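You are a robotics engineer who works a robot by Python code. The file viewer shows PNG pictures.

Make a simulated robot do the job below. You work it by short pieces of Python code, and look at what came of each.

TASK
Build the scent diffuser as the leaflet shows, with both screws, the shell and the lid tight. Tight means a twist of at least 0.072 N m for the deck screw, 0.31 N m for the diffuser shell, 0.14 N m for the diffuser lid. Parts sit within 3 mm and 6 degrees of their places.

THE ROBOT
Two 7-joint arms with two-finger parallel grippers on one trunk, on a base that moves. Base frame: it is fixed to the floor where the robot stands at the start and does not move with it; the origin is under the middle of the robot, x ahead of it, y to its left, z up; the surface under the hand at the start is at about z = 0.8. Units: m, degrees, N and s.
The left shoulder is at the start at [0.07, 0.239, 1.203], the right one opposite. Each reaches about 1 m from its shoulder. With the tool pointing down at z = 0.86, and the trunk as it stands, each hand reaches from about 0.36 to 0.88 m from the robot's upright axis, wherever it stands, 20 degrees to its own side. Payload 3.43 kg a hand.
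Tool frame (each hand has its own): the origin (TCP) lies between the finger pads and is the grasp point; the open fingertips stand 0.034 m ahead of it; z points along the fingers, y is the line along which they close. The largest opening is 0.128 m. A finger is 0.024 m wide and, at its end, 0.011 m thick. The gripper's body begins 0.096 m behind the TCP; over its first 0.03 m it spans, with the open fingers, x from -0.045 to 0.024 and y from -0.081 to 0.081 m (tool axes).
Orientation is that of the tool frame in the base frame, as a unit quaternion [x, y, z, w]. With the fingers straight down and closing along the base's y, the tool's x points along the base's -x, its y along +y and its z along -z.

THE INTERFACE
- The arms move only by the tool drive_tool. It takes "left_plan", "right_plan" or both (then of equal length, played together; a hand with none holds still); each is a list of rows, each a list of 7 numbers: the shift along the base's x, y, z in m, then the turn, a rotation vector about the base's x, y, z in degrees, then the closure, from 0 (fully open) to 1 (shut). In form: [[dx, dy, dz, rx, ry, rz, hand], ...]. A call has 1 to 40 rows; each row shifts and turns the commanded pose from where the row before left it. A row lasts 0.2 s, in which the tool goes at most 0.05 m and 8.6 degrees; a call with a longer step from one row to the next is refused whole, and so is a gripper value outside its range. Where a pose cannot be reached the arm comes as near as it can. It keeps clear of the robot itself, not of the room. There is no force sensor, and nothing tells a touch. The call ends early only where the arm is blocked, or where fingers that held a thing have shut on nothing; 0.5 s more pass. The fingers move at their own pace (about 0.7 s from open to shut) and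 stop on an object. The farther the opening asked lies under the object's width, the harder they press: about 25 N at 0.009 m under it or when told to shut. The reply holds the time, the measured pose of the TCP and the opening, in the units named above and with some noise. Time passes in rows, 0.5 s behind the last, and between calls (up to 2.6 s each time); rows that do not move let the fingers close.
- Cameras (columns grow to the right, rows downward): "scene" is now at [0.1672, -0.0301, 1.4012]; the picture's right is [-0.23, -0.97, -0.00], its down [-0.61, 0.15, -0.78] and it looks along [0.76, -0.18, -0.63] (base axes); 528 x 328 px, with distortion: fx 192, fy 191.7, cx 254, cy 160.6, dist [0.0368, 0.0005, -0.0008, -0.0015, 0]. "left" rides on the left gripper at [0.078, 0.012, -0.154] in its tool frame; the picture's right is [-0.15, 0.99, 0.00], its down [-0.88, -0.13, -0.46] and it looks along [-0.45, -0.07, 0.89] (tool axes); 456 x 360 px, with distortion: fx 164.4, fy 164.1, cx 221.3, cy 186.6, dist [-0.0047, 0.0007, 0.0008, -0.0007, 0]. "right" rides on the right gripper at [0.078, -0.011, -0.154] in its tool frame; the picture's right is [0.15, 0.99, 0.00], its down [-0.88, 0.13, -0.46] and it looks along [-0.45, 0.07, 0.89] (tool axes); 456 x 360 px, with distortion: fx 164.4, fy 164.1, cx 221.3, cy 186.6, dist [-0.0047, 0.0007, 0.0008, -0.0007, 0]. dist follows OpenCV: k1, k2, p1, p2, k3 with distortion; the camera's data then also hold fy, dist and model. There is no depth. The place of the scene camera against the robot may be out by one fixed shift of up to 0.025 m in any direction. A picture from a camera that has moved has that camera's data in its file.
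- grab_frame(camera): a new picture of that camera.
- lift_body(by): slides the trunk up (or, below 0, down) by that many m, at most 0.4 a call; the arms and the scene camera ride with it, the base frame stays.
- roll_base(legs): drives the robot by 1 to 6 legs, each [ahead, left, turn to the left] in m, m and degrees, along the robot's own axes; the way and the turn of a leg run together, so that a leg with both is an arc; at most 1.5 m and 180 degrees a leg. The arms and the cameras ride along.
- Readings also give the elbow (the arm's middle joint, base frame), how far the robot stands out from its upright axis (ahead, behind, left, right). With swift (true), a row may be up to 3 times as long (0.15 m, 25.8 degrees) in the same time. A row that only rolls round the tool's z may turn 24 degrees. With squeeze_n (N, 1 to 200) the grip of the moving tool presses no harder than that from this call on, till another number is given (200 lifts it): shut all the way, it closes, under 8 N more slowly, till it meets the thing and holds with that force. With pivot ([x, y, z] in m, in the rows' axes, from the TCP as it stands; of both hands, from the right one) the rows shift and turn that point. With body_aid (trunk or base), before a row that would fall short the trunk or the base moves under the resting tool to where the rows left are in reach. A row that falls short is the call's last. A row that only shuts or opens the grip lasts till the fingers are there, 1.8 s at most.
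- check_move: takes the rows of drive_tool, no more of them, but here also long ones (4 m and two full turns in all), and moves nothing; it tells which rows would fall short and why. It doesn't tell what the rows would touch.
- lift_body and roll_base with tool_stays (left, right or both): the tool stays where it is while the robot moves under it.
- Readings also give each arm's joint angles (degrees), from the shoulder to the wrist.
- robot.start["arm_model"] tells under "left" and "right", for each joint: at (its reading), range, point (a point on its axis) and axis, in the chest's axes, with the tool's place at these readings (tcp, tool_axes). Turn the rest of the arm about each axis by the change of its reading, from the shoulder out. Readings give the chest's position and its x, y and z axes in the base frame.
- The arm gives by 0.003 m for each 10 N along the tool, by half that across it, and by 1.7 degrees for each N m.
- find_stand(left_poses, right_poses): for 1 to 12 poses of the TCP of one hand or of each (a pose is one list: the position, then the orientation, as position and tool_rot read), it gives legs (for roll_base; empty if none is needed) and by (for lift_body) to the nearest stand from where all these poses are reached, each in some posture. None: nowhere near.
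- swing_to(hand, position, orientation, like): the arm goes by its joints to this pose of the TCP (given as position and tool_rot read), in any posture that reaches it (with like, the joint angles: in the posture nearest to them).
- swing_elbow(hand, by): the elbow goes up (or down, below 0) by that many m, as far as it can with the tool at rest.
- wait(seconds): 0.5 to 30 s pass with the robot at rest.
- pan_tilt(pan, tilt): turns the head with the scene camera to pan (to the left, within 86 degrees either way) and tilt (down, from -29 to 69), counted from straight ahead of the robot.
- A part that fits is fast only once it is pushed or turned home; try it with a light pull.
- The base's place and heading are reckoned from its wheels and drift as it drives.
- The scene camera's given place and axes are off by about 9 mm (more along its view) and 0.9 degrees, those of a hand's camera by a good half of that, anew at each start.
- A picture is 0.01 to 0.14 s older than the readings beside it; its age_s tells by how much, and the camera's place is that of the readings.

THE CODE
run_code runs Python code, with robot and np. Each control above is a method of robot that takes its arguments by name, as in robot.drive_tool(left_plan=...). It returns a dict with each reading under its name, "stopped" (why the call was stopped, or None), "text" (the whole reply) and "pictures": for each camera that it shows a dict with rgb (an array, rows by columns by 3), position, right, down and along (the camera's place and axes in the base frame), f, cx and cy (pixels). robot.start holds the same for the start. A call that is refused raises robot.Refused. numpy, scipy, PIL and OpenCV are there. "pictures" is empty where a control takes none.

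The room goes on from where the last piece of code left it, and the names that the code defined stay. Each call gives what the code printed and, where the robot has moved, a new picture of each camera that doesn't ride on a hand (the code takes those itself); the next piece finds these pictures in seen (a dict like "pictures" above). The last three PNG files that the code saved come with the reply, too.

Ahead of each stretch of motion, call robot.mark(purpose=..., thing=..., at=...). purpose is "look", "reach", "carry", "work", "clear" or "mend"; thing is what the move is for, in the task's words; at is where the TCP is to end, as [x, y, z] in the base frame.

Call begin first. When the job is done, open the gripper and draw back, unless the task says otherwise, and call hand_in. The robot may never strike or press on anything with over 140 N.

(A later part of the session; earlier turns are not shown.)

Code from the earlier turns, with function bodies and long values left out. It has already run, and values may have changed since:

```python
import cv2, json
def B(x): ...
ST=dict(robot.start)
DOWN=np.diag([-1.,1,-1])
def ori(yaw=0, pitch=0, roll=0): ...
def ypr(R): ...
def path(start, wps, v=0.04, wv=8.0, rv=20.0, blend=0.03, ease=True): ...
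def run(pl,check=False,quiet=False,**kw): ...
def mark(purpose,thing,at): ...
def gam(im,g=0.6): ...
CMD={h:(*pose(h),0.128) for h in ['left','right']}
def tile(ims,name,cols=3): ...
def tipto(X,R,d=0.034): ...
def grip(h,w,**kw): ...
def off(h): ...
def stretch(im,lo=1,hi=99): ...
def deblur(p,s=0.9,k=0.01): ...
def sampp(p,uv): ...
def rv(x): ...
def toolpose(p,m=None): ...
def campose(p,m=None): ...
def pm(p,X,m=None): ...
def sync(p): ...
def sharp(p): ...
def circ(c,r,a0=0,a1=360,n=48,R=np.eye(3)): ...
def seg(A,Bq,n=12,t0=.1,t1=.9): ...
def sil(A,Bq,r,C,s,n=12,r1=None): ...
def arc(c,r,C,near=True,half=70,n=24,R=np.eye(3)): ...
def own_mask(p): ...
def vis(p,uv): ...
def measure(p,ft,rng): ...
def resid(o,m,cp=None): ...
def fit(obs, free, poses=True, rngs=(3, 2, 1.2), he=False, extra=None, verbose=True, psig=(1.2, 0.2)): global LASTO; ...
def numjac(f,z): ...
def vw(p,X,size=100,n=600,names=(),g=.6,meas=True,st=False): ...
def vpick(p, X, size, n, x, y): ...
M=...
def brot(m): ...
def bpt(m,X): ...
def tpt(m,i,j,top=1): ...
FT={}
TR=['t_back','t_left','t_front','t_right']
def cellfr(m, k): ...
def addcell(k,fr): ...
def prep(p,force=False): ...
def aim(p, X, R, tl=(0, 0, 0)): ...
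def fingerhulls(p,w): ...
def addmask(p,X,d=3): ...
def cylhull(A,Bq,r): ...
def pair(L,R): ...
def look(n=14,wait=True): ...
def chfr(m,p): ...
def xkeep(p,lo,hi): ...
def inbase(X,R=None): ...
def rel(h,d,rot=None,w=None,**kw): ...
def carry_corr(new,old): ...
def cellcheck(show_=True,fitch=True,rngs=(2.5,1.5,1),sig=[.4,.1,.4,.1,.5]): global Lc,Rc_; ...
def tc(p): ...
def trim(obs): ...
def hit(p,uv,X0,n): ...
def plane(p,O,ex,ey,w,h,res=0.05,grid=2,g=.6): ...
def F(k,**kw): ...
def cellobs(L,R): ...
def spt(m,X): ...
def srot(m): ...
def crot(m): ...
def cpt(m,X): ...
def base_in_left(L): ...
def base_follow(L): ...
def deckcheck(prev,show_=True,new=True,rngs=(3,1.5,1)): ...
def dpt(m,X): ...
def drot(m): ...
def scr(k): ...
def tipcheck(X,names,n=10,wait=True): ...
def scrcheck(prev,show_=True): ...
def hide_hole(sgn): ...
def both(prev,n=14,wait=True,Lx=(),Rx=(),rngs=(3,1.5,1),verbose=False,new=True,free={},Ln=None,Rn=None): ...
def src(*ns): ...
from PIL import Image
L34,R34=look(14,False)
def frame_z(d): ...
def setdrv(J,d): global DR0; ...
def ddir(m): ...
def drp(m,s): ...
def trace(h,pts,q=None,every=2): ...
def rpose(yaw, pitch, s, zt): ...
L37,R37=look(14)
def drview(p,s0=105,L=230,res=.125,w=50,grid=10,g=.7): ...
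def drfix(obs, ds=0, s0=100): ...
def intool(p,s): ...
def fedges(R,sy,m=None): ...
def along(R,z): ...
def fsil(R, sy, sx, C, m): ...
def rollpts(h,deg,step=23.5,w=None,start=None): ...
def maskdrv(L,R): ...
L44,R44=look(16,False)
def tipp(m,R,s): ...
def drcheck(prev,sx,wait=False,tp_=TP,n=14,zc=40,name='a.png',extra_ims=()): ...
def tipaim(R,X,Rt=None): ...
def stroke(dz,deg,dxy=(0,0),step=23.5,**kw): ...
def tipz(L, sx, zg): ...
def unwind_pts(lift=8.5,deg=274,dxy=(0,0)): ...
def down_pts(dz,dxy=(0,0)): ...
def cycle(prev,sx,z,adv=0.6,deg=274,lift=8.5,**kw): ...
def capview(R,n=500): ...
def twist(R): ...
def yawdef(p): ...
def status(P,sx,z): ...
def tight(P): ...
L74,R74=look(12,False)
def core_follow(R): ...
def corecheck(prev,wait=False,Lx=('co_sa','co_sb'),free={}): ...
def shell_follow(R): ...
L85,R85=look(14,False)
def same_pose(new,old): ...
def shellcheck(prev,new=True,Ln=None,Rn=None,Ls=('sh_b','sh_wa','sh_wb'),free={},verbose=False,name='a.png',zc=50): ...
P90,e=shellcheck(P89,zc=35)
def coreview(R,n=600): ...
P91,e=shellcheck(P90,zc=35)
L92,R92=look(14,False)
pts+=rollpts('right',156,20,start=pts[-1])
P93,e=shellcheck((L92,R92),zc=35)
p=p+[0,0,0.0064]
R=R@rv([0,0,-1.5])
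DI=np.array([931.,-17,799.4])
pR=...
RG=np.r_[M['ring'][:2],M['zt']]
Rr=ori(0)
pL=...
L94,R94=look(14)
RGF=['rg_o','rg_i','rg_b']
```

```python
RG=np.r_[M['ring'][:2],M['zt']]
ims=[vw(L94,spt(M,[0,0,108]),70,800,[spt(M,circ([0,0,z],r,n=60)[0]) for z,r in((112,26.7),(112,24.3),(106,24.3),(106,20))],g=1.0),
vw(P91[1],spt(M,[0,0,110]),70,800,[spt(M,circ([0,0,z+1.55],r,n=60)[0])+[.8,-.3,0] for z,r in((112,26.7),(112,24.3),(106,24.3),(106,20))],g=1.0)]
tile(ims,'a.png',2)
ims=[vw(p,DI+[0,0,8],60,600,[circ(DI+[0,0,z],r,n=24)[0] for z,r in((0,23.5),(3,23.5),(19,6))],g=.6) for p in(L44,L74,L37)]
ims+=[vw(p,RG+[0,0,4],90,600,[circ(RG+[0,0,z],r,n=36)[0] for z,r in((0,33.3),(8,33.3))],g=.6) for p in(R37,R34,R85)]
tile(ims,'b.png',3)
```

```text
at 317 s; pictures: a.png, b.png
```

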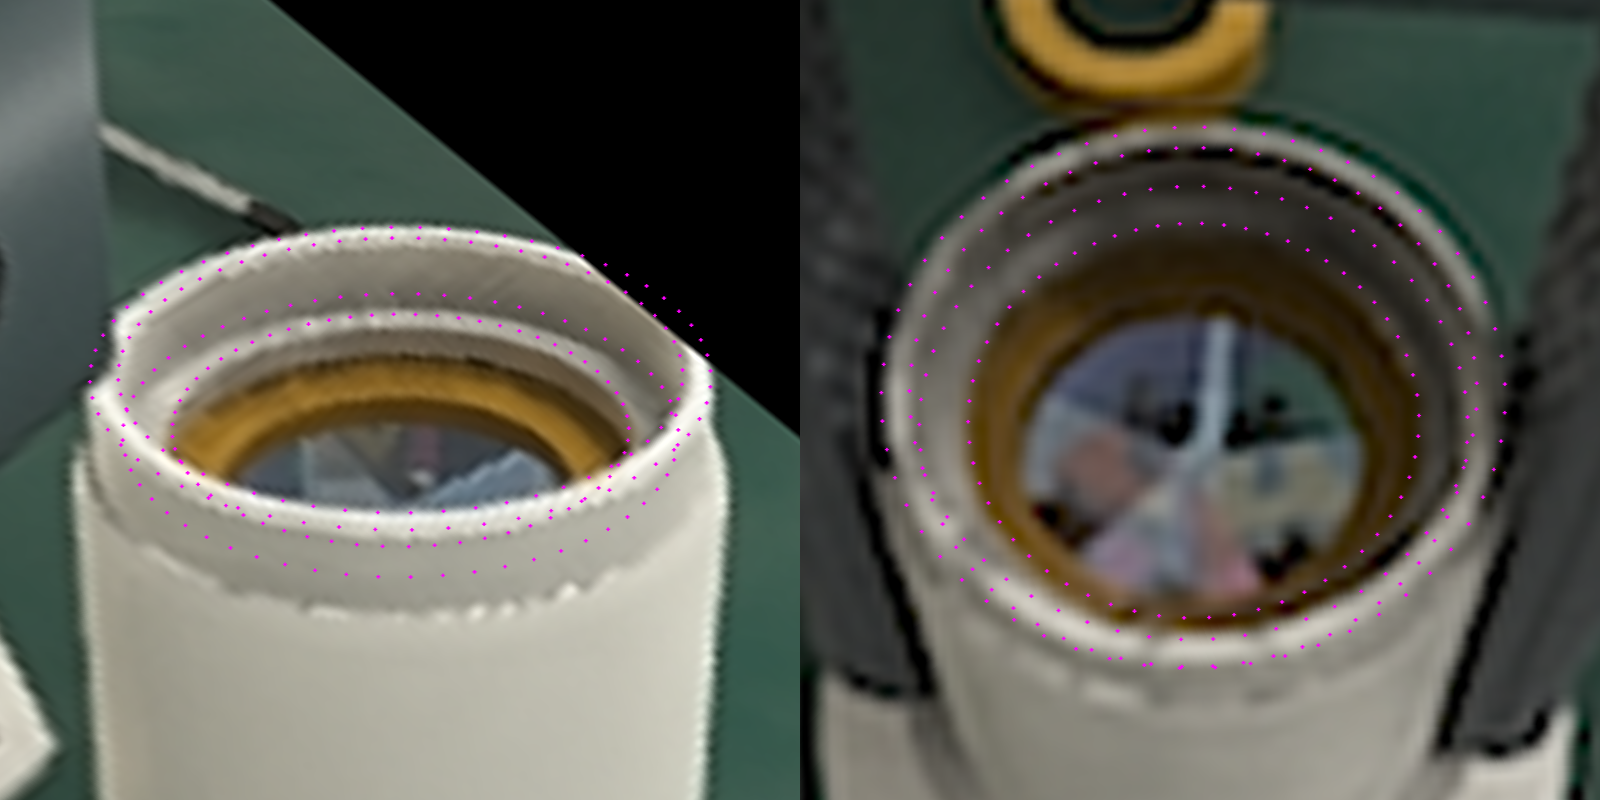

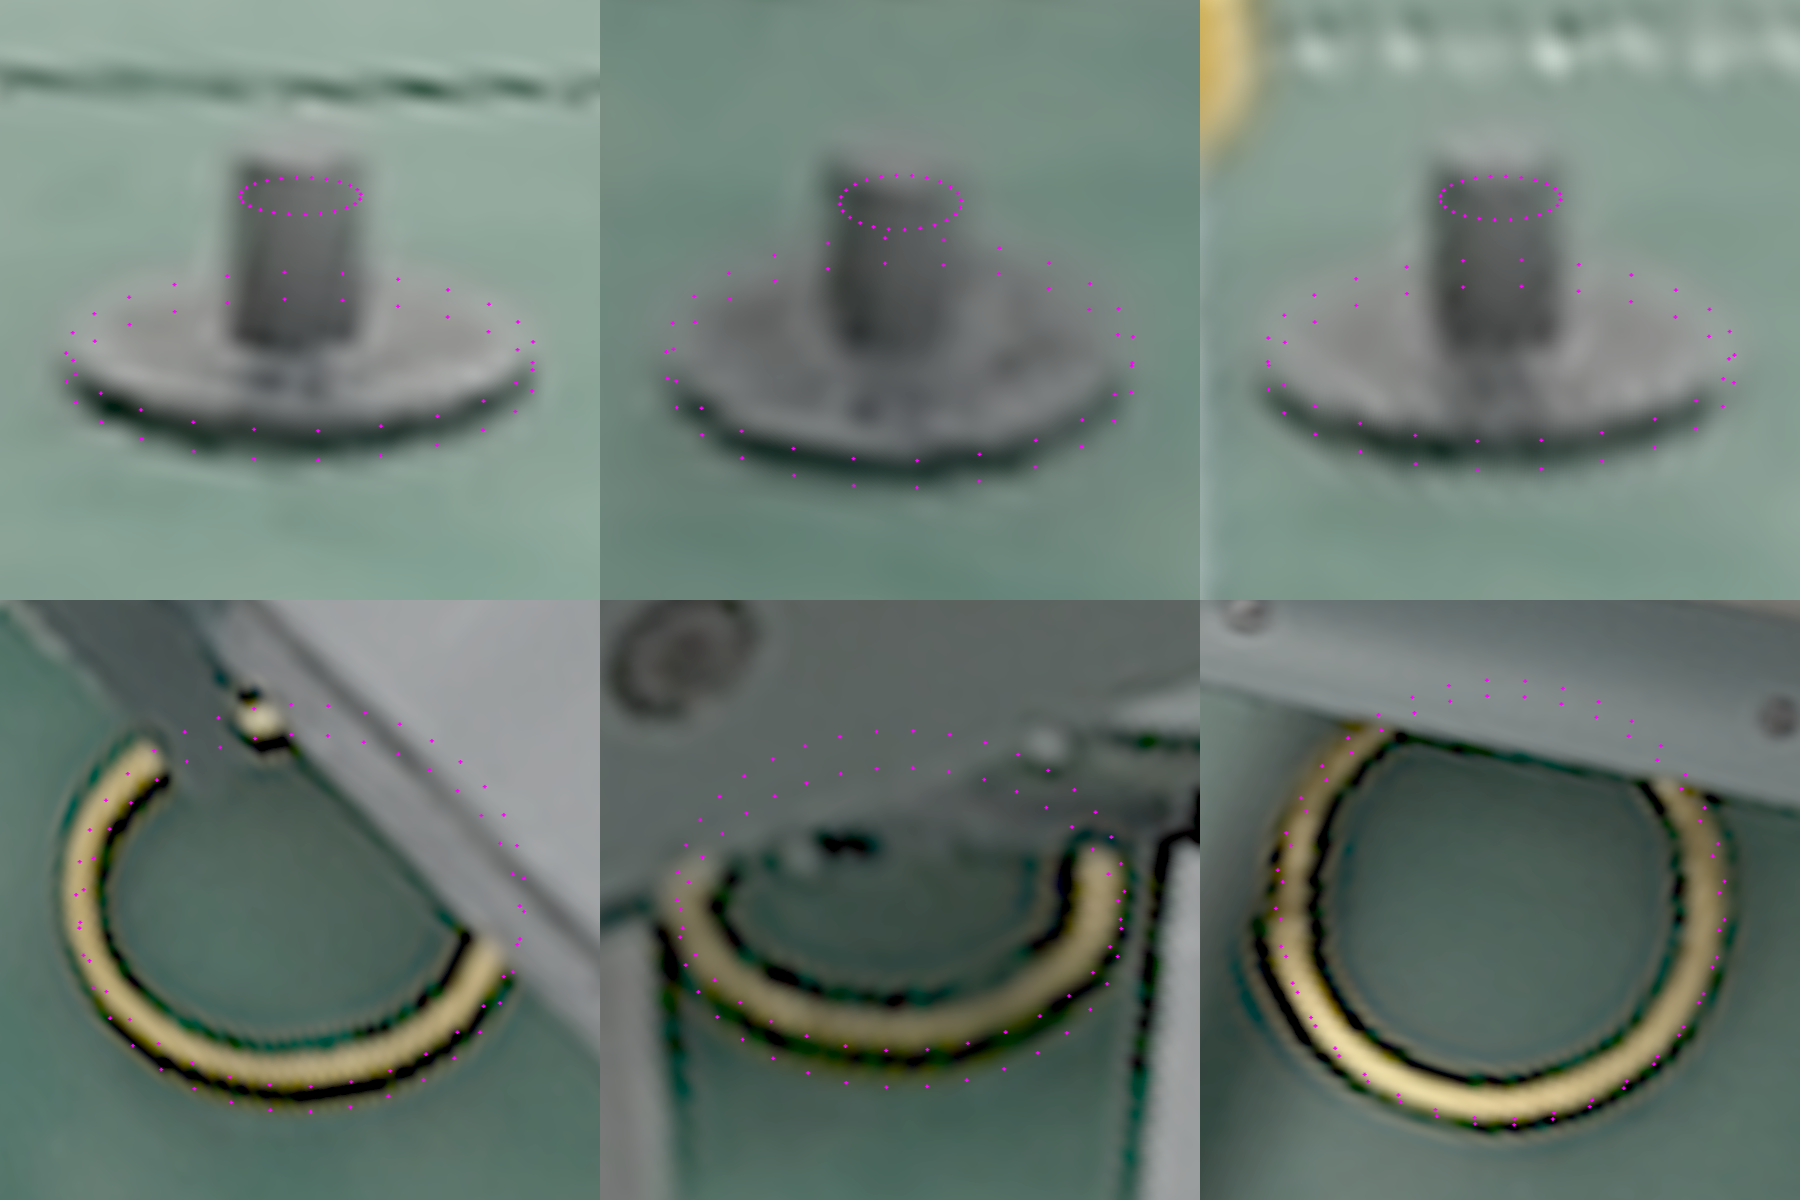

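```python
lp,lR=aim(L94,RG+[0.2,0,1.8],Rr,(0,0,34));lp[1]-=0.0008
DI=DI+[0.1,0.5,0]
rp,rR=aim(R94,DI+[0,0,10.5],ori(78.5),(0,0,34));rp+=[-0.0006,-0.0006,-0.0005];print(lp,rp)
pL=path(CMD['left'],[(lp,lR,0.08)],v=0.012);pR=path(CMD['right'],[(rp,rR,0.026)],v=0.014)
run({'left':pL,'right':pR})
L95,R95=look(14,False);carry_corr((L95,R95),(L94,R94))
fit([(L95,TR+['sh_na','sh_nb','sh_wa','sh_wb','sh_b']+RGF)],{},rngs=(3,2,1.2));print(tc(L95))
tp,tR=toolpose(L95);print(tR.T@(RG-tp));tp,tR=toolpose(R95);print(tR.T@(DI-tp))
tl,tRl=toolpose(L95)
tile([plane(L95,np.r_[tl[:2],799.4+8],tRl[:,1],-tRl[:,0],81,81,res=.09,grid=5,g=.7),plane(R95,np.r_[tp[:2],799.4+24],tR[:,1],-tR[:,0],54,54,res=.06,grid=2,g=.7)],'a.png',2)
```

```text
[0.9217 0.4199 0.8359] [ 0.9323 -0.0155  0.845 ]
left t 318.1 p [0.9229 0.4206 0.8366] ypr [ 0.08 -0.4   0.11] w 0.0807 | meas-cmd mm [1.2 0.6 0.7] deg [-0.01  0.44  0.58] q [84.3, 39.9, -103.6, 115.0, 78.5, -76.4, 77.4]
right t 318.1 p [ 0.9338 -0.0156  0.8415] ypr [78.35 -0.07  0.15] w 0.0266 | meas-cmd mm [ 1.6 -0.  -3.5] deg [ 0.12  0.19 -0.3 ] q [72.1, 49.5, -85.6, 113.6, 75.6, -86.0, -14.6]
P252 [-1.   -1.85  0.41 -0.07 -0.09  0.02] +- [0.12 0.14 0.27 0.15 0.12 0.05]
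P252 left t_back:20/0.10 t_left:7/0.14 t_front:0/0.00 t_right:8/0.07 sh_na:1/0.59 sh_nb:2/0.10 sh_wa:12/0.11 sh_wb:0/0.00 sh_b:28/0.09 rg_o:41/0.33 rg_i:39/0.46 rg_b:24/0.39
[ 0.2 -1.2  1.1]
[ 1.1488 -0.2677 37.6171]
[ 1.4209  2.3951 42.108 ]
at 318 s; pictures: scene, a.png
```

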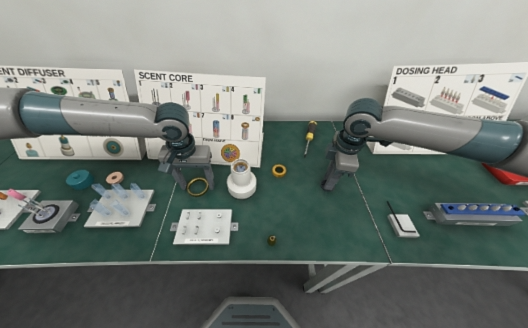

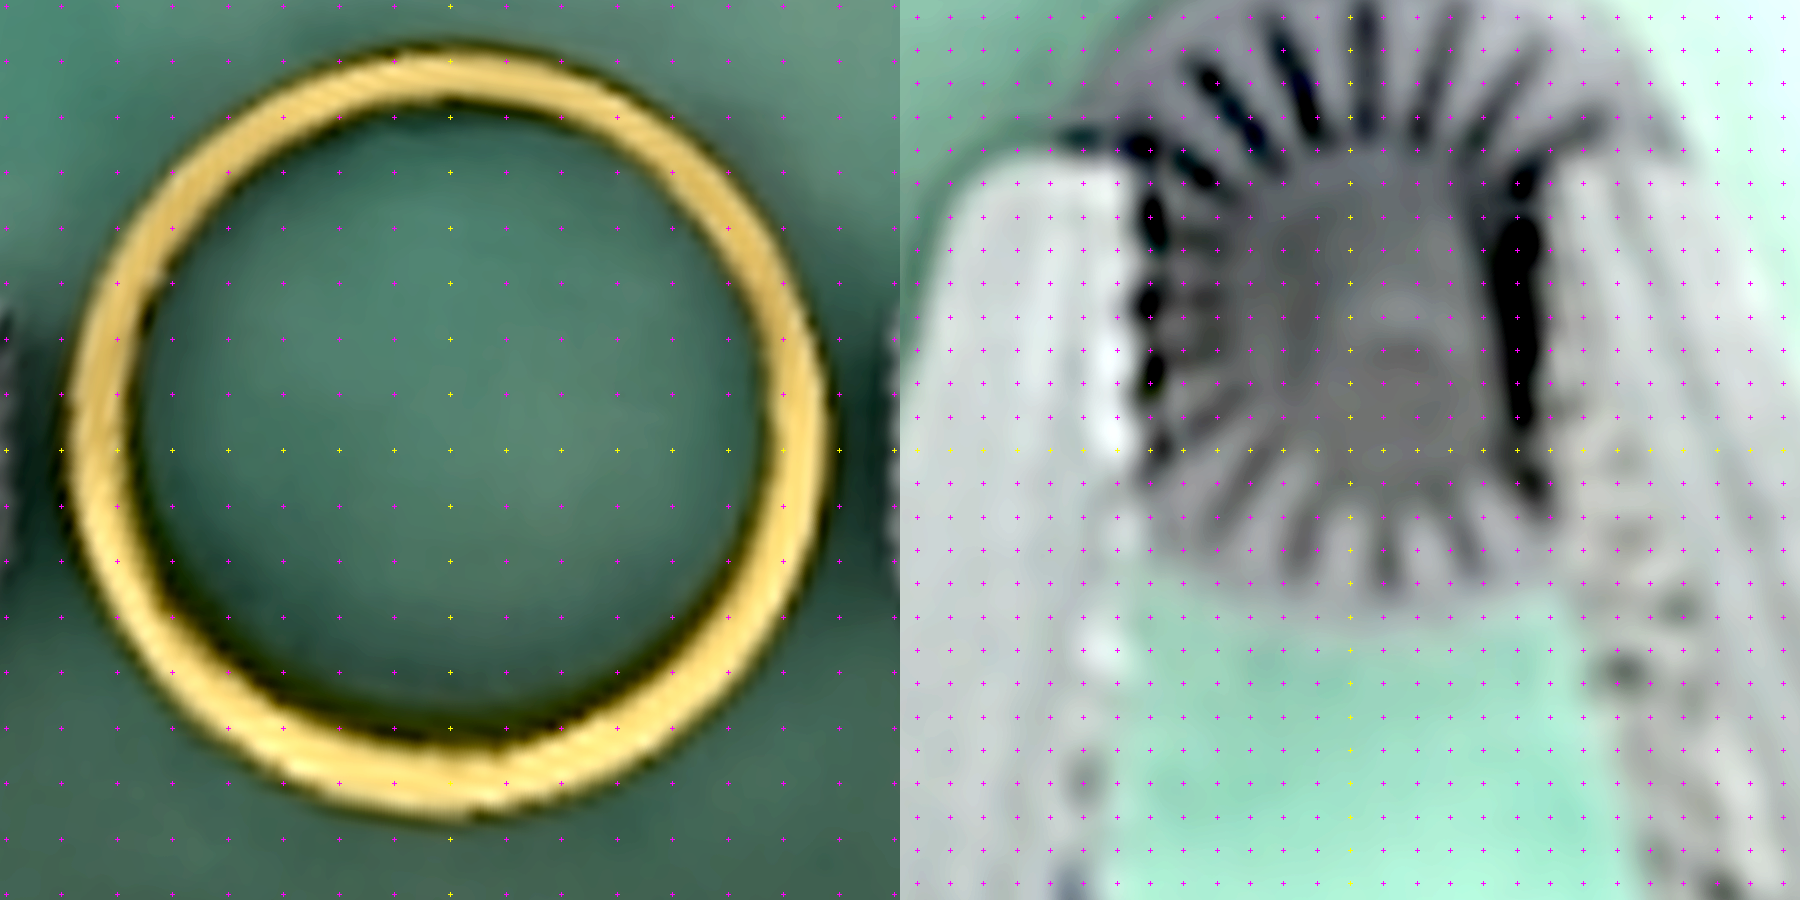

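```python
lp=lp+[-0.0006,0,-0.0019];rp=rp+(tR@[1.2,1.4,0])/1000+[0,0,0.0008]
run({'left':[(lp,lR,0.076)]*2+[(lp,lR,0.0)],'right':[(rp,rR,0.023)]*2+[(rp,rR,0.0)]})
L96,R96=look(14,False);carry_corr((L96,R96),(L95,R95))
fit([(L96,TR+['sh_wa','sh_wb','sh_b'])],{},rngs=(3,2,1.2));print(tc(L96),toolpose(L96)[0],toolpose(R96)[0])
tl,tRl=toolpose(L96);tp,tR=toolpose(R96)
tile([plane(L96,tl+tRl[:,2]*(tl[2]-807.4),tRl[:,1],-tRl[:,0],81,81,res=.09,grid=5,g=.7),plane(R96,tp+tR[:,2]*(tp[2]-803.9),tR[:,1],-tR[:,0],54,54,res=.06,grid=2,g=.7)],'a.png',2)
```

```text
left t 319.5 p [0.9216 0.4206 0.8334] ypr [-0.43 -0.36 -0.  ] w 0.0655 | meas-cmd mm [ 0.5  0.6 -0.6] deg [-0.11  0.4   0.07] q [84.0, 39.8, -103.7, 115.0, 78.2, -76.2, 77.0]
right t 319.5 p [ 0.932  -0.0169  0.8444] ypr [78.5  -0.54  0.2 ] w 0.013 | meas-cmd mm [ 1.3 -0.5 -1.4] deg [-0.33  0.34 -0.16] q [72.2, 49.5, -85.7, 113.9, 75.6, -86.6, -14.4]
P254 [-0.6  -2.31  1.15 -0.04 -0.06  0.04] +- [0.13 0.16 0.38 0.18 0.13 0.05]
P254 left t_back:20/0.09 t_left:7/0.16 t_front:0/0.00 t_right:8/0.08 sh_wa:12/0.12 sh_wb:12/0.11 sh_b:30/0.07
[-0.1 -1.7  0.6] [921.0413 418.2645 834.5517] [931.9746 -16.9022 844.4   ]
at 320 s; pictures: scene, a.png
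```

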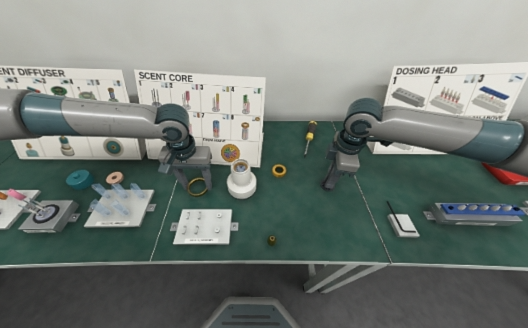

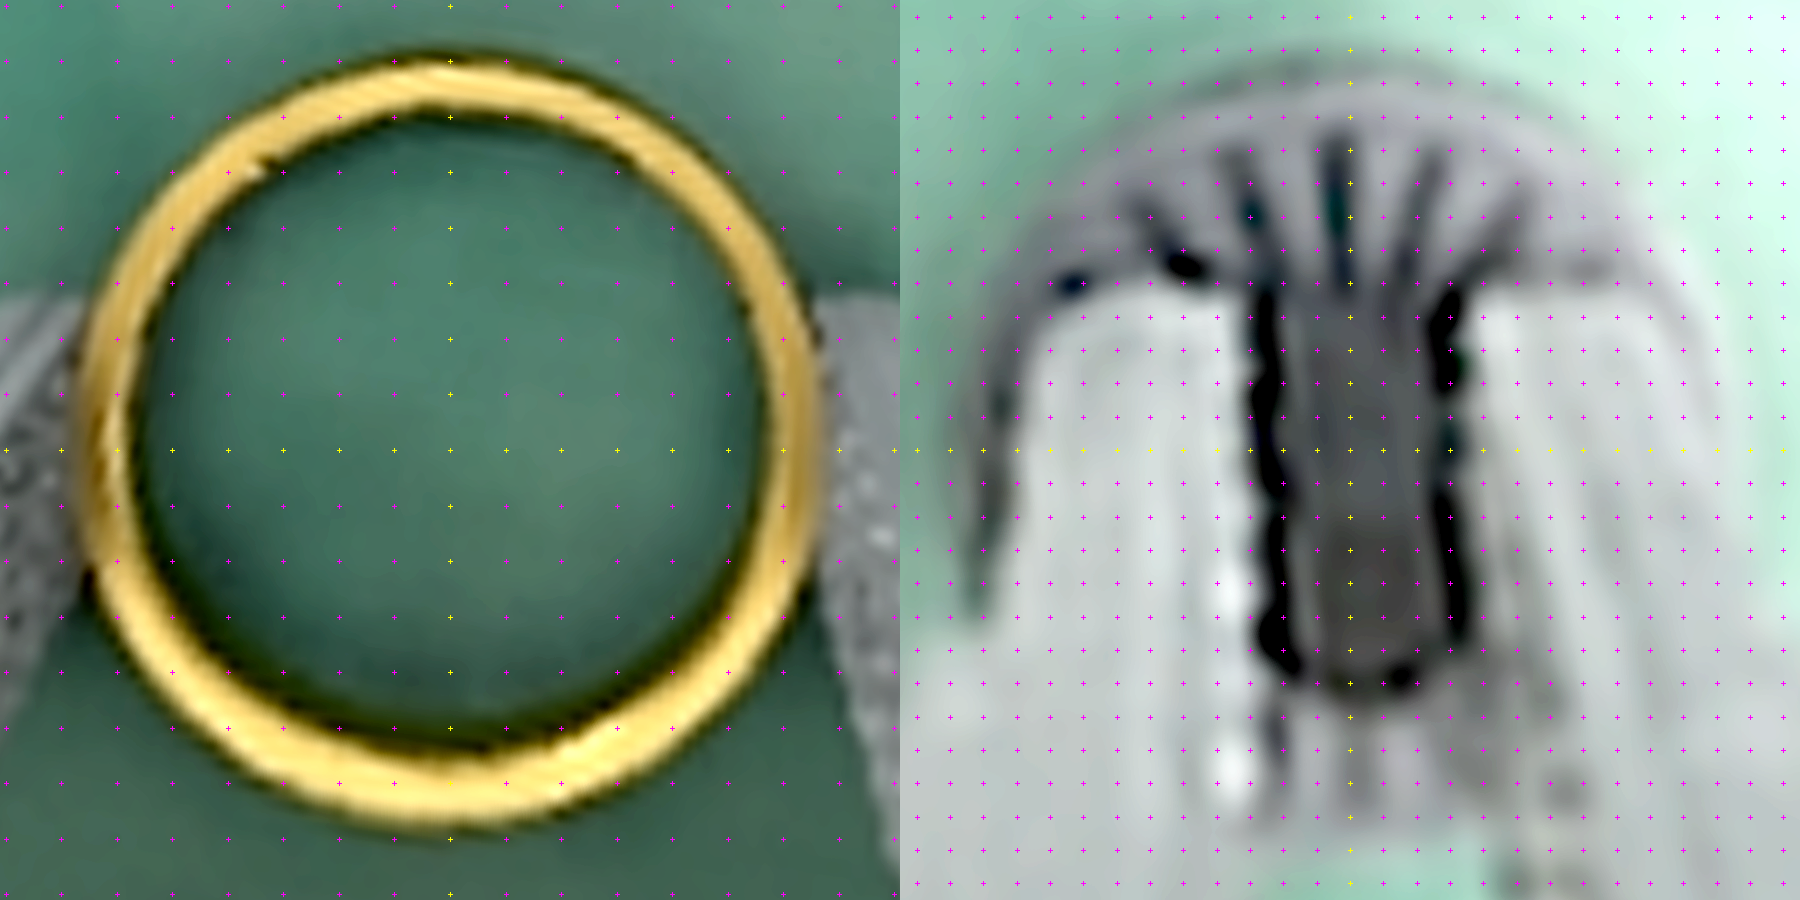

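```python
RIL=(np.array([0.2,0.0,tl[2]-799.4]),tRl.T@[0,0,1.]);print(RIL)
DIR=(np.array([0.3,0.0,tp[2]-799.4]),tR.T@[0,0,1.]);print(DIR)
M['sh'][3:]=[-0.2,-0.05]
cp,cR=aim(L96,spt(M,[0,0,112+4]),tRl,RIL[0]);cp[1]+=0.0005;print(cp,ypr(cR))
pL=path(CMD['left'],[(lp+[0,0,0.10],None),(lp+[0,-0.04,0.145],None),(cp+[0,0,0.022],cR),(cp,cR)],v=0.035);pL+=[pL[-1]]
pR=path(CMD['right'],[(rp+[0,0,0.06],ori(60)),((0.921,0.05,0.985),ori(8))])
mark('carry','brass ring',cp-[0,0,0.068])
run({'left':pL,'right':pR})
L97,R97=look(14,False)
Image.fromarray(cv2.resize(np.hstack([gam(L97['rgb'],.8),gam(sharp(R97)['rgb'],.8)]),None,fx=2,fy=2,interpolation=cv2.INTER_CUBIC)).save('b.png')
```

```text
(array([ 0.2   ,  0.    , 35.1517]), array([ 0.0053, -0.0008, -1.    ]))
(array([ 0.3,  0. , 45. ]), array([ 0.0094,  0.0035, -0.9999]))
[0.9215 0.2739 0.9579] [-0.4971  0.0385  0.1117]
left t 322.8 p [0.9238 0.2742 0.958 ] ypr [-0.43 -0.15  0.43] w 0.0655 | meas-cmd mm [2.3 0.3 0.1] deg [0.32 0.19 0.07] q [94.7, 21.5, -97.0, 110.4, 92.2, -83.9, 88.4]
right t 322.8 p [0.9236 0.0507 0.9853] ypr [ 7.98 -0.    0.  ] w 0.0129 | meas-cmd mm [2.6 0.7 0.3] deg [ 0.    0.   -0.02] q [82.8, 42.2, -77.1, 118.4, 88.8, -99.6, 67.3]
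at 323 s; pictures: scene, b.png
```

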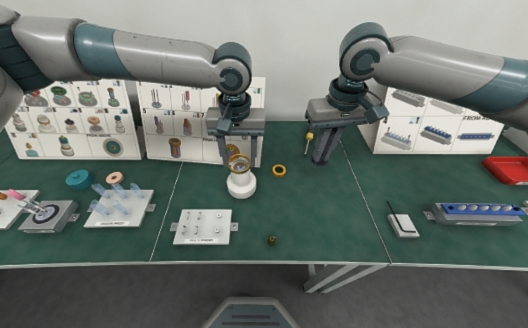

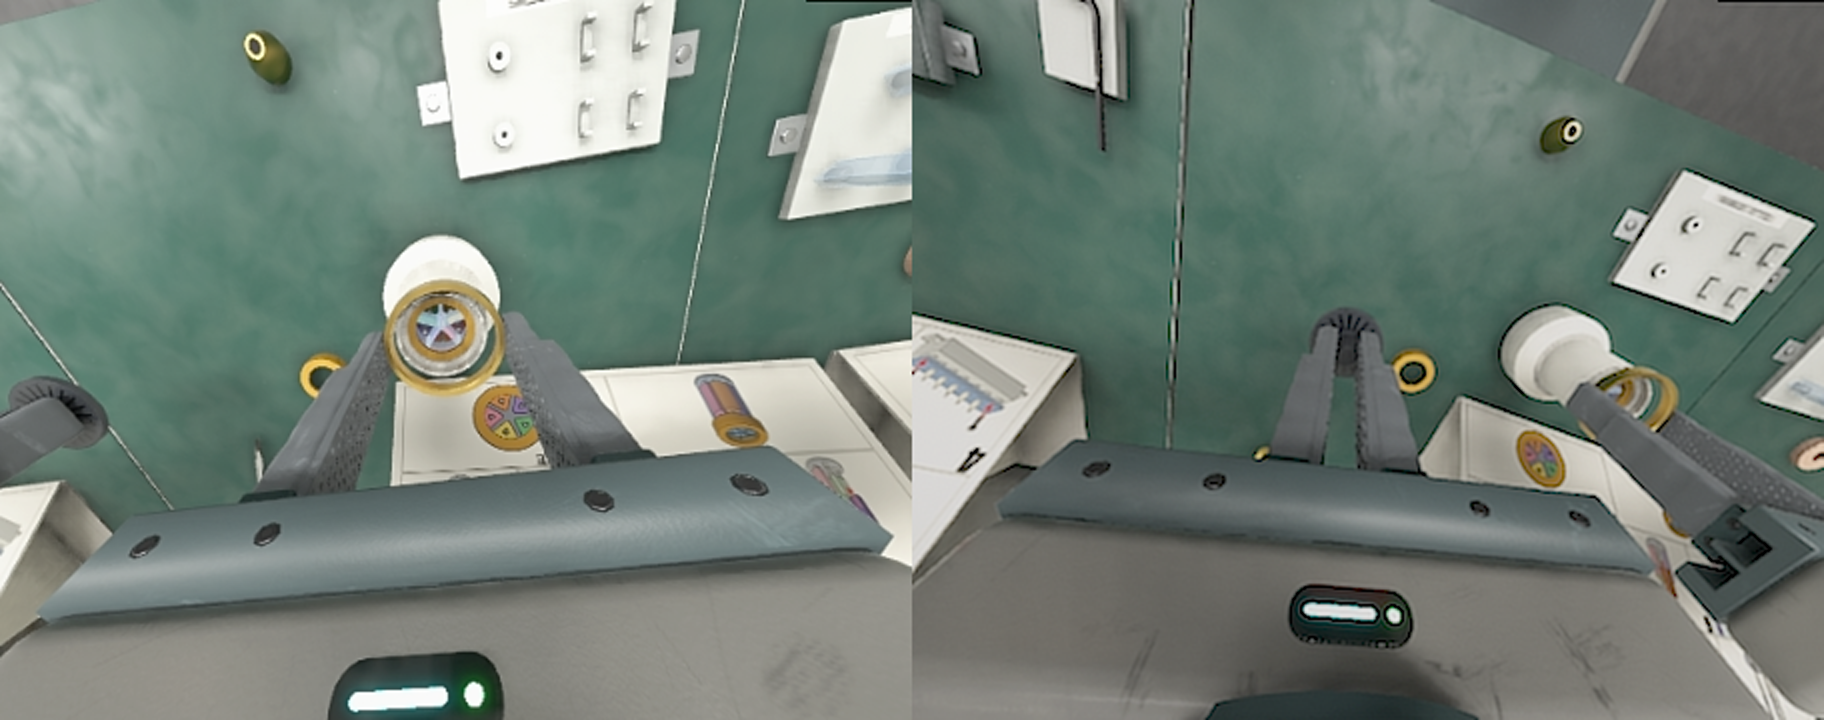

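```python
M['ri']=np.array([0.2,0.0,35.15,0.0,0.3]);M['ris']=np.array([33.4,29.4,8.0])
def rip(m,L,X):
    tp,tR=toolpose(L,m);r=m['ri'];return tp+(r[:3]+np.array(X,float)@(rv([r[3],-r[4],0])@DOWN).T)@tR.T
def riR(m,L): return toolpose(L,m)[1]@rv([m['ri'][3],-m['ri'][4],0])@DOWN
YW=(.5,.5,-1)
FT['ri_o']=dict(f=lambda m,C,p:arc(rip(m,p['L'],[0,0,m['ris'][2]-.5]),m['ris'][0],C,False,75,30,riR(m,p['L'])),wt=YW,abs=True)
FT['ri_i']=dict(f=lambda m,C,p:arc(rip(m,p['L'],[0,0,m['ris'][2]-.3]),m['ris'][1],C,True,75,30,riR(m,p['L'])),wt=YW,abs=True)
FT['ri_b']=dict(f=lambda m,C,p:arc(rip(m,p['L'],[0,0,.5]),m['ris'][0],C,True,75,30,riR(m,p['L'])),wt=YW,abs=True)
RI=['ri_o','ri_i','ri_b']
FT['sc_i']=dict(FT['co_i'],f=lambda m,C,p:arc(spt(m,[0,0,98.4]),15.55,C,True,80,24))
def inshell(X): return rv([M['sh'][3],M['sh'][4],0]).T@(X-spt(M,[0,0,0]))
def ringmask(p,L):
    m=np.zeros((360,456),np.uint8)
    for z in(0,4,8):
        for r in(29.4,31.4,33.4): cv2.polylines(m,[np.round(pm(p,rip(M,L,circ([0,0,z],r)[0]))).astype(np.int32)],True,1,3)
    p['mask']=own_mask(p)|m
def ringcheck(prev,new=True,free={},verbose=False,Rs=True):
    L,R=look(14,False) if new else prev
    if new: M[L['key']]=M[prev[0]['key']].copy();same_pose(R,prev[1])
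    pair(L,R);Lm=TR+['or_o','or_i','sh_b','sh_wa','sh_wb','sc_i'];Rm=TR+['or_o','or_i','sh_b','sh_wa','sh_wb']
    fit([(L,Lm),(R,Rm)],{},rngs=(3,2),verbose=False)
    keep={}
    for p in(L,R):
        m0=own_mask(p).copy();keep[p['hand']]=(lambda X,uv,m0=m0:m0[np.clip(np.round(uv[:,1]).astype(int),0,359),np.clip(np.round(uv[:,0]).astype(int),0,455)]==0);ringmask(p,L)
    fit([(L,Lm+['sh_t']+[F(k,nomask=True,keep=keep['left']) for k in RI]),(R,Rm+['sh_na','sh_nb']+[F(k,nomask=True,keep=keep['right']) for k in RI])],free,rngs=(2,1.2,1),verbose=verbose)
    e=inshell(rip(M,L,[0,0,0]));print('ring bottom',e.round(2),'axis',riR(M,L)[:2,2].round(4),'tc',tc(L))
    X=rip(M,L,[0,0,0]);tile([vw(p,X,110,900,RI+['sh_t','sh_b','sc_i','sh_na','sh_nb'],g=.9) for p in(L,R)],'a.png',2)
    return (L,R),e
M[L97['key']]=M[L96['key']].copy()
P97,e=ringcheck((L97,R97),False,dict(ri=[.5,.3,.5,.3,.7],ris=.3,sh=[.3,.3,.2,.1,.1]),True)
```

```text
ri [ 1.13 -0.01 34.45  0.06  0.92] +- [0.17 0.14 0.35 0.27 0.52]
ris [34.31 29.52  8.23] +- [0.15 0.17 0.26]
sh [921.11 272.13   7.96  -0.24  -0.02] +- [0.13 0.17 0.18 0.09 0.08]
P256 [-0.66  0.23  0.01 -0.15  0.06  0.22] +- [0.29 0.3  0.31 0.09 0.11 0.05]
P257 [-0.03  0.17 -0.72 -0.07 -0.13 -0.07] +- [0.48 0.36 0.6  0.09 0.1  0.06]
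P256 left t_back:20/0.09 t_left:8/0.19 t_front:0/0.00 t_right:13/0.19 or_o:9/0.11 or_i:8/0.08 sh_b:27/0.11 sh_wa:12/0.05 sh_wb:12/0.04 sc_i:23/0.33 sh_t:18/0.13 ri_o:24/0.21 ri_i:26/0.18 ri_b:16/0.27
P257 right t_back:20/0.10 t_left:13/0.05 t_front:20/0.07 t_right:13/0.07 or_o:15/0.35 or_i:17/0.15 sh_b:30/0.13 sh_wa:12/0.17 sh_wb:12/0.08 sh_na:1/0.06 sh_nb:8/0.02 ri_o:6/0.06 ri_i:9/0.12 ri_b:11/0.13
ring bottom [  0.85   1.97 116.22] axis [-0.0124 -0.0038] tc [1.7 0.5 0.1]
at 323 s; pictures: a.png
```

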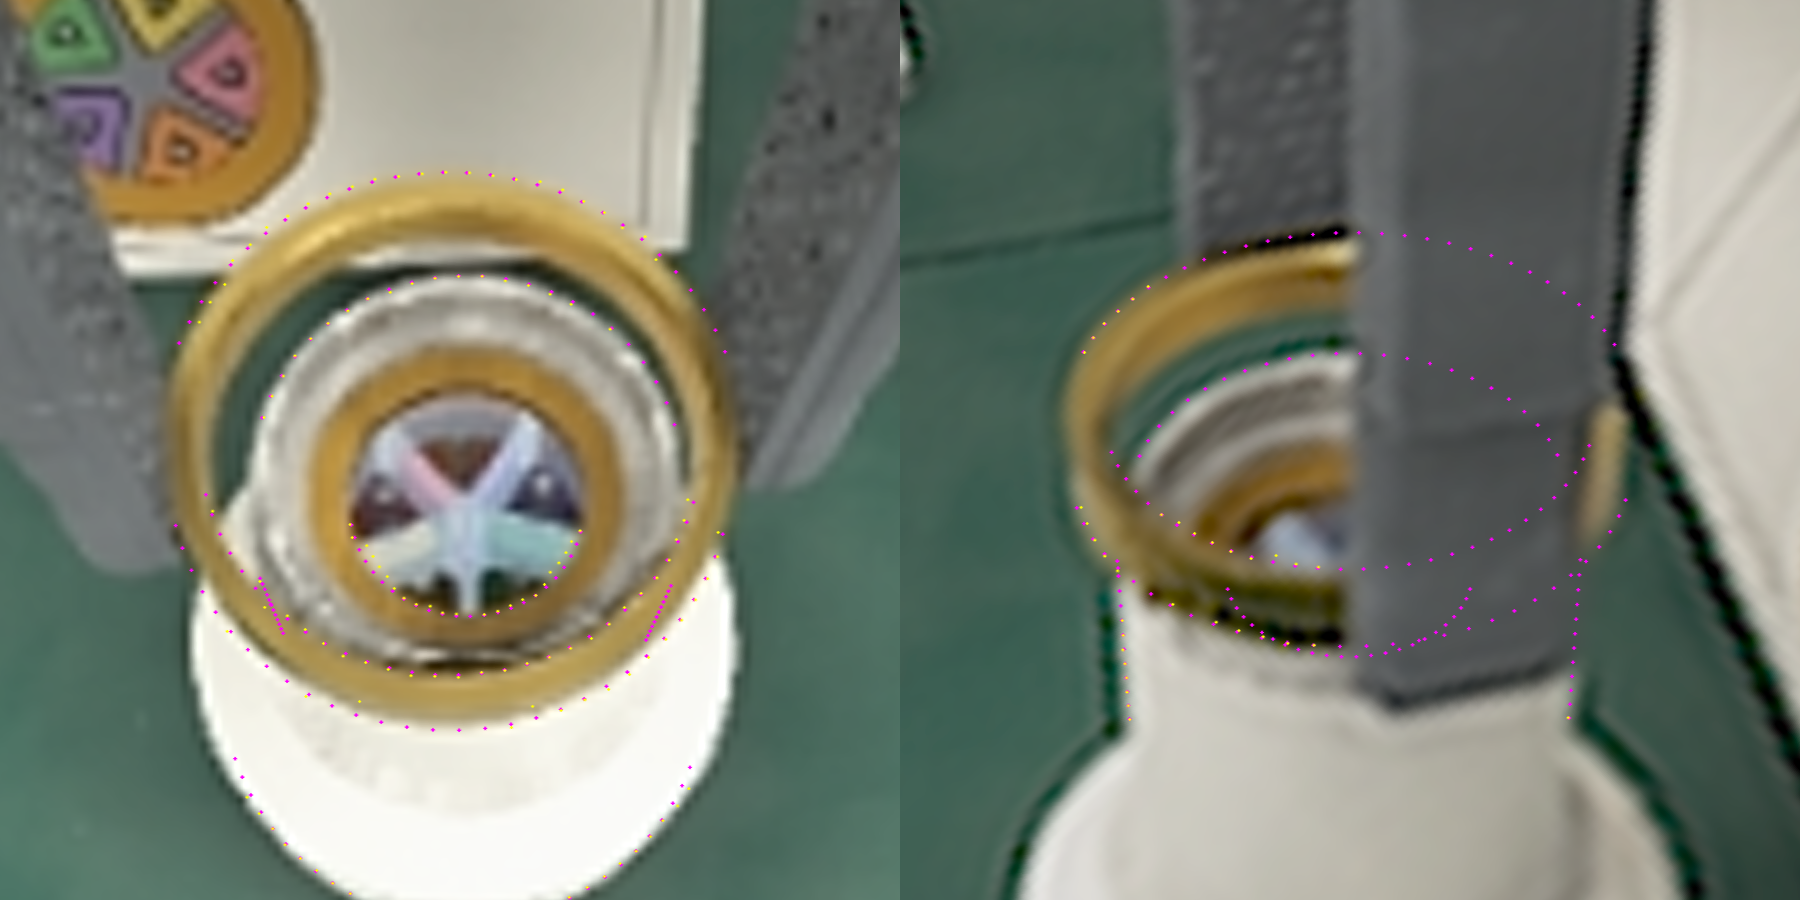

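```python
p,R,w=CMD['left'];d=np.array([-0.0006,-0.0015,0])
run({'left':[(p+d-[0,0,z/1000],R,w) for z in(1,4,7.5,9.7)]})
P98,e=ringcheck(P97,free=dict(ri=[.2,.1,.2,.1,.3],sh=[.2,.2,.05,.05,.05]))
```

```text
left t 324.0 p [0.9218 0.273  0.9475] ypr [-0.43 -0.08  0.58] w 0.0655 | meas-cmd mm [ 0.8  0.6 -0.7] deg [0.47 0.12 0.07] q [93.8, 21.3, -97.5, 110.5, 91.2, -83.5, 88.9]
ring bottom [ -0.94   0.99 106.67] axis [-0.0128 -0.0038] tc [0.5 1.2 0.3]
at 324 s; pictures: scene, a.png
```

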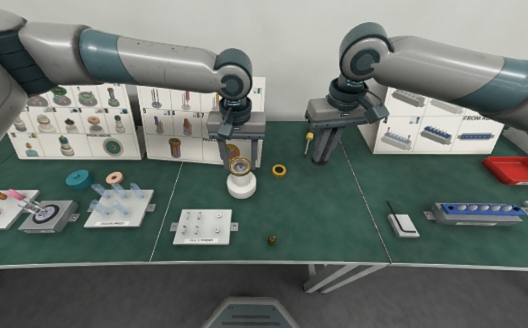

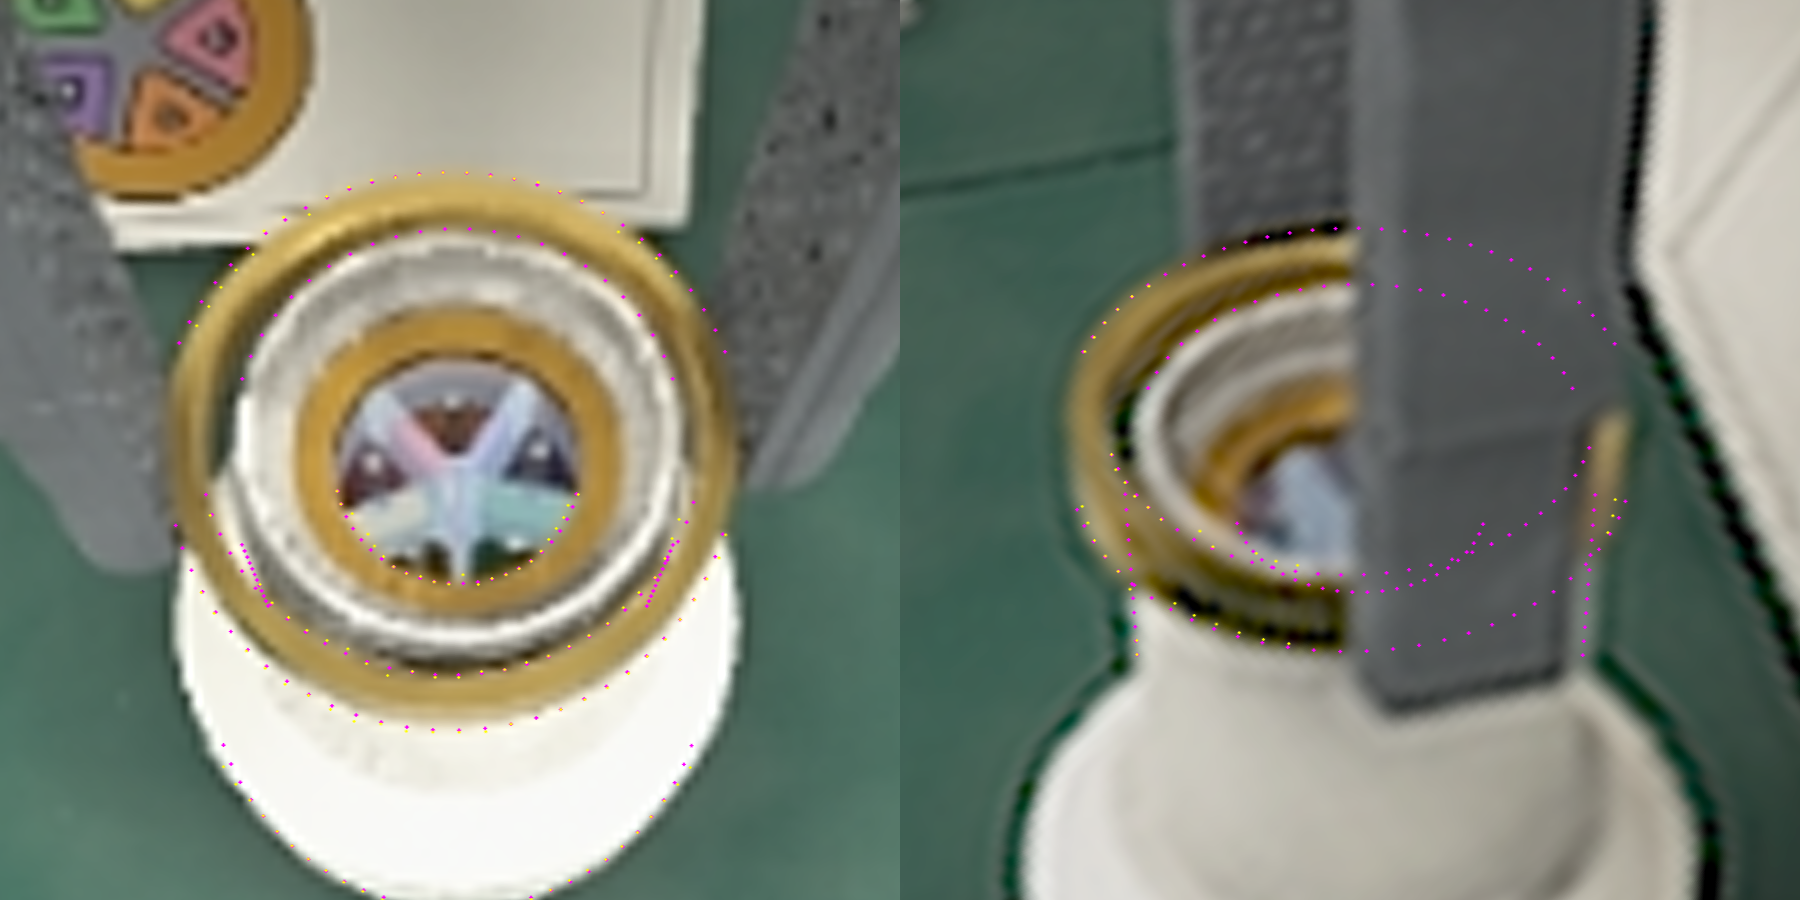

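```python
rel('left',[0.5,-0.7,-1.2],v=0.003)
P99,e=ringcheck(P98,free=dict(ri=[.1,.1,.1,.1,.2],sh=[.2,.2,.05,.05,.05]))
```

```text
left t 324.5 p [0.9239 0.2718 0.9459] ypr [-0.43 -0.08  0.58] w 0.0655 | meas-cmd mm [ 2.5  0.2 -1.1] deg [0.47 0.12 0.07] q [93.7, 21.1, -97.6, 110.3, 91.0, -83.4, 88.8]
ring bottom [ -1.08  -0.24 104.54] axis [-0.011 -0.004] tc [-0.1  0.7 -0.7]
at 324 s; pictures: scene, a.png
```

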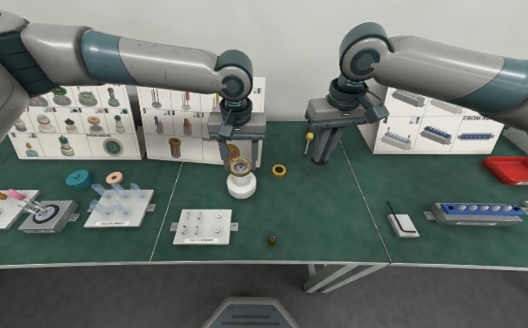

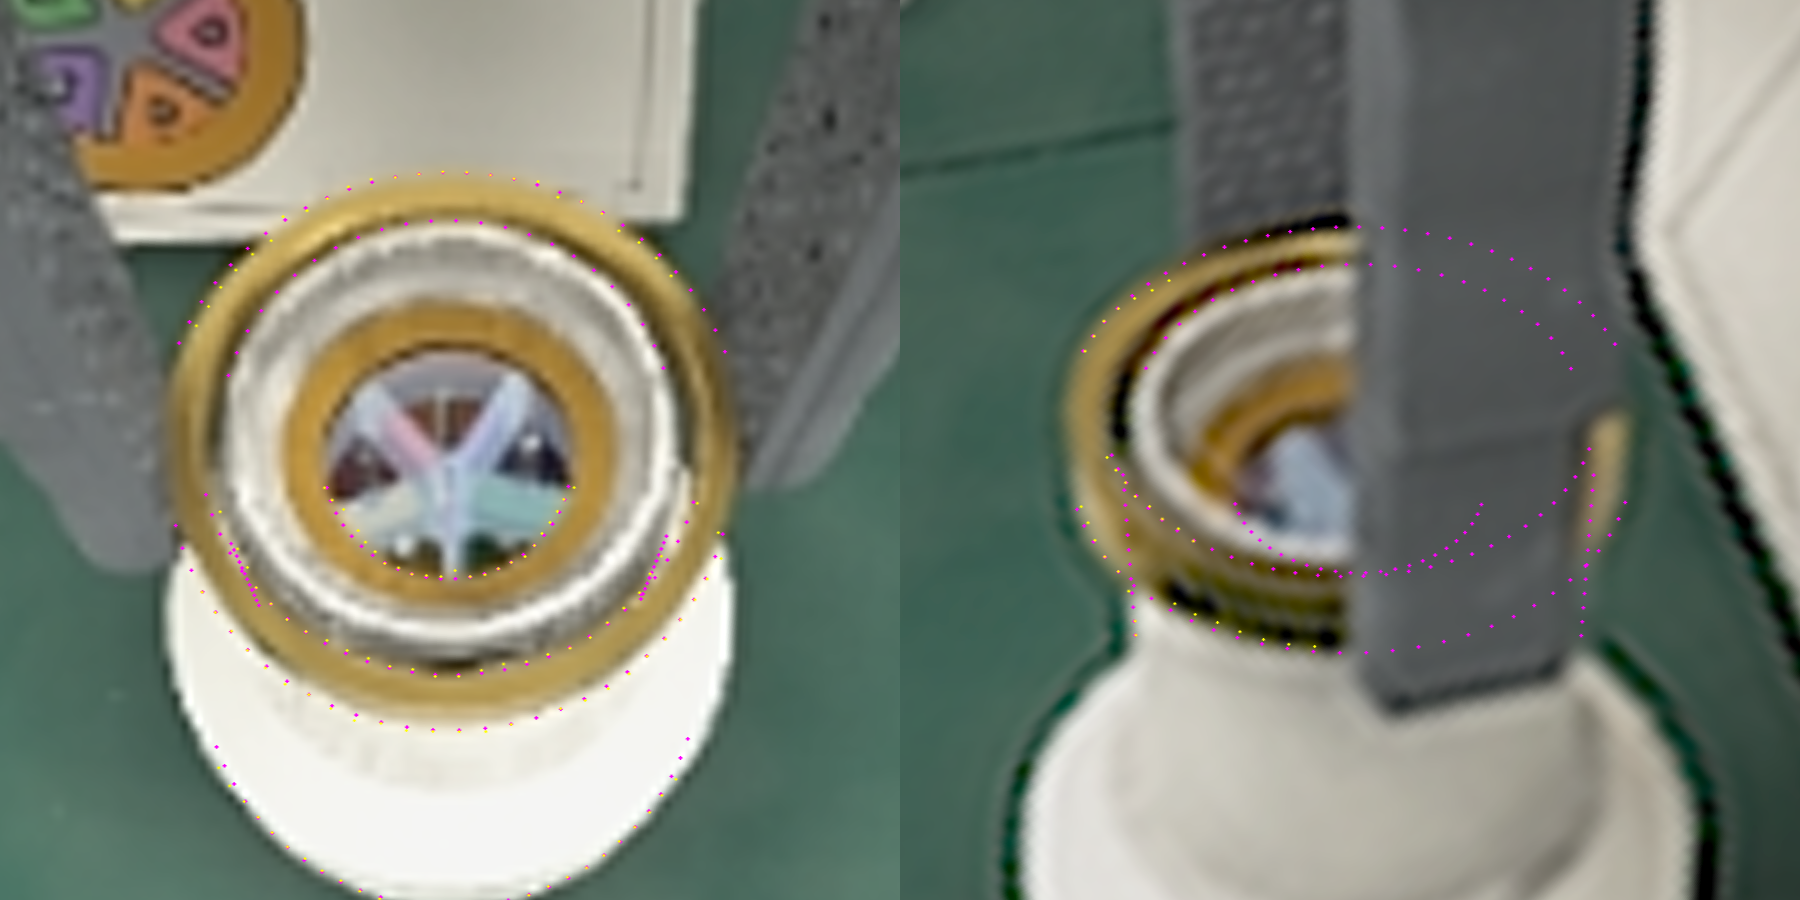

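```python
p,R,w=CMD['left'];d=np.array([0.0008,0.0001,0])
run({'left':[(p+d-[0,0,z/1000],R,w) for z in(0,1,2.8)]})
P100,e=ringcheck(P99,free=dict(ri=[.2,.1,.3,.1,1],sh=[.3,.3,.05,.05,.05]));print(M['ri'],M['sh'])
```

```text
left t 325.4 p [0.9225 0.2734 0.9437] ypr [-0.43 -0.08  0.58] w 0.0655 | meas-cmd mm [ 0.3  1.7 -0.5] deg [0.47 0.12 0.07] q [93.5, 21.2, -97.7, 110.1, 90.8, -83.3, 88.6]
ring bottom [  0.49   0.22 102.66] axis [-0.0142 -0.0031] tc [0.6 1.2 0.3]
[ 1.266   0.0315 34.4152  0.098   0.9406] [921.0172 272.5229   7.9787  -0.2457  -0.007 ]
at 325 s; pictures: scene, a.png
```

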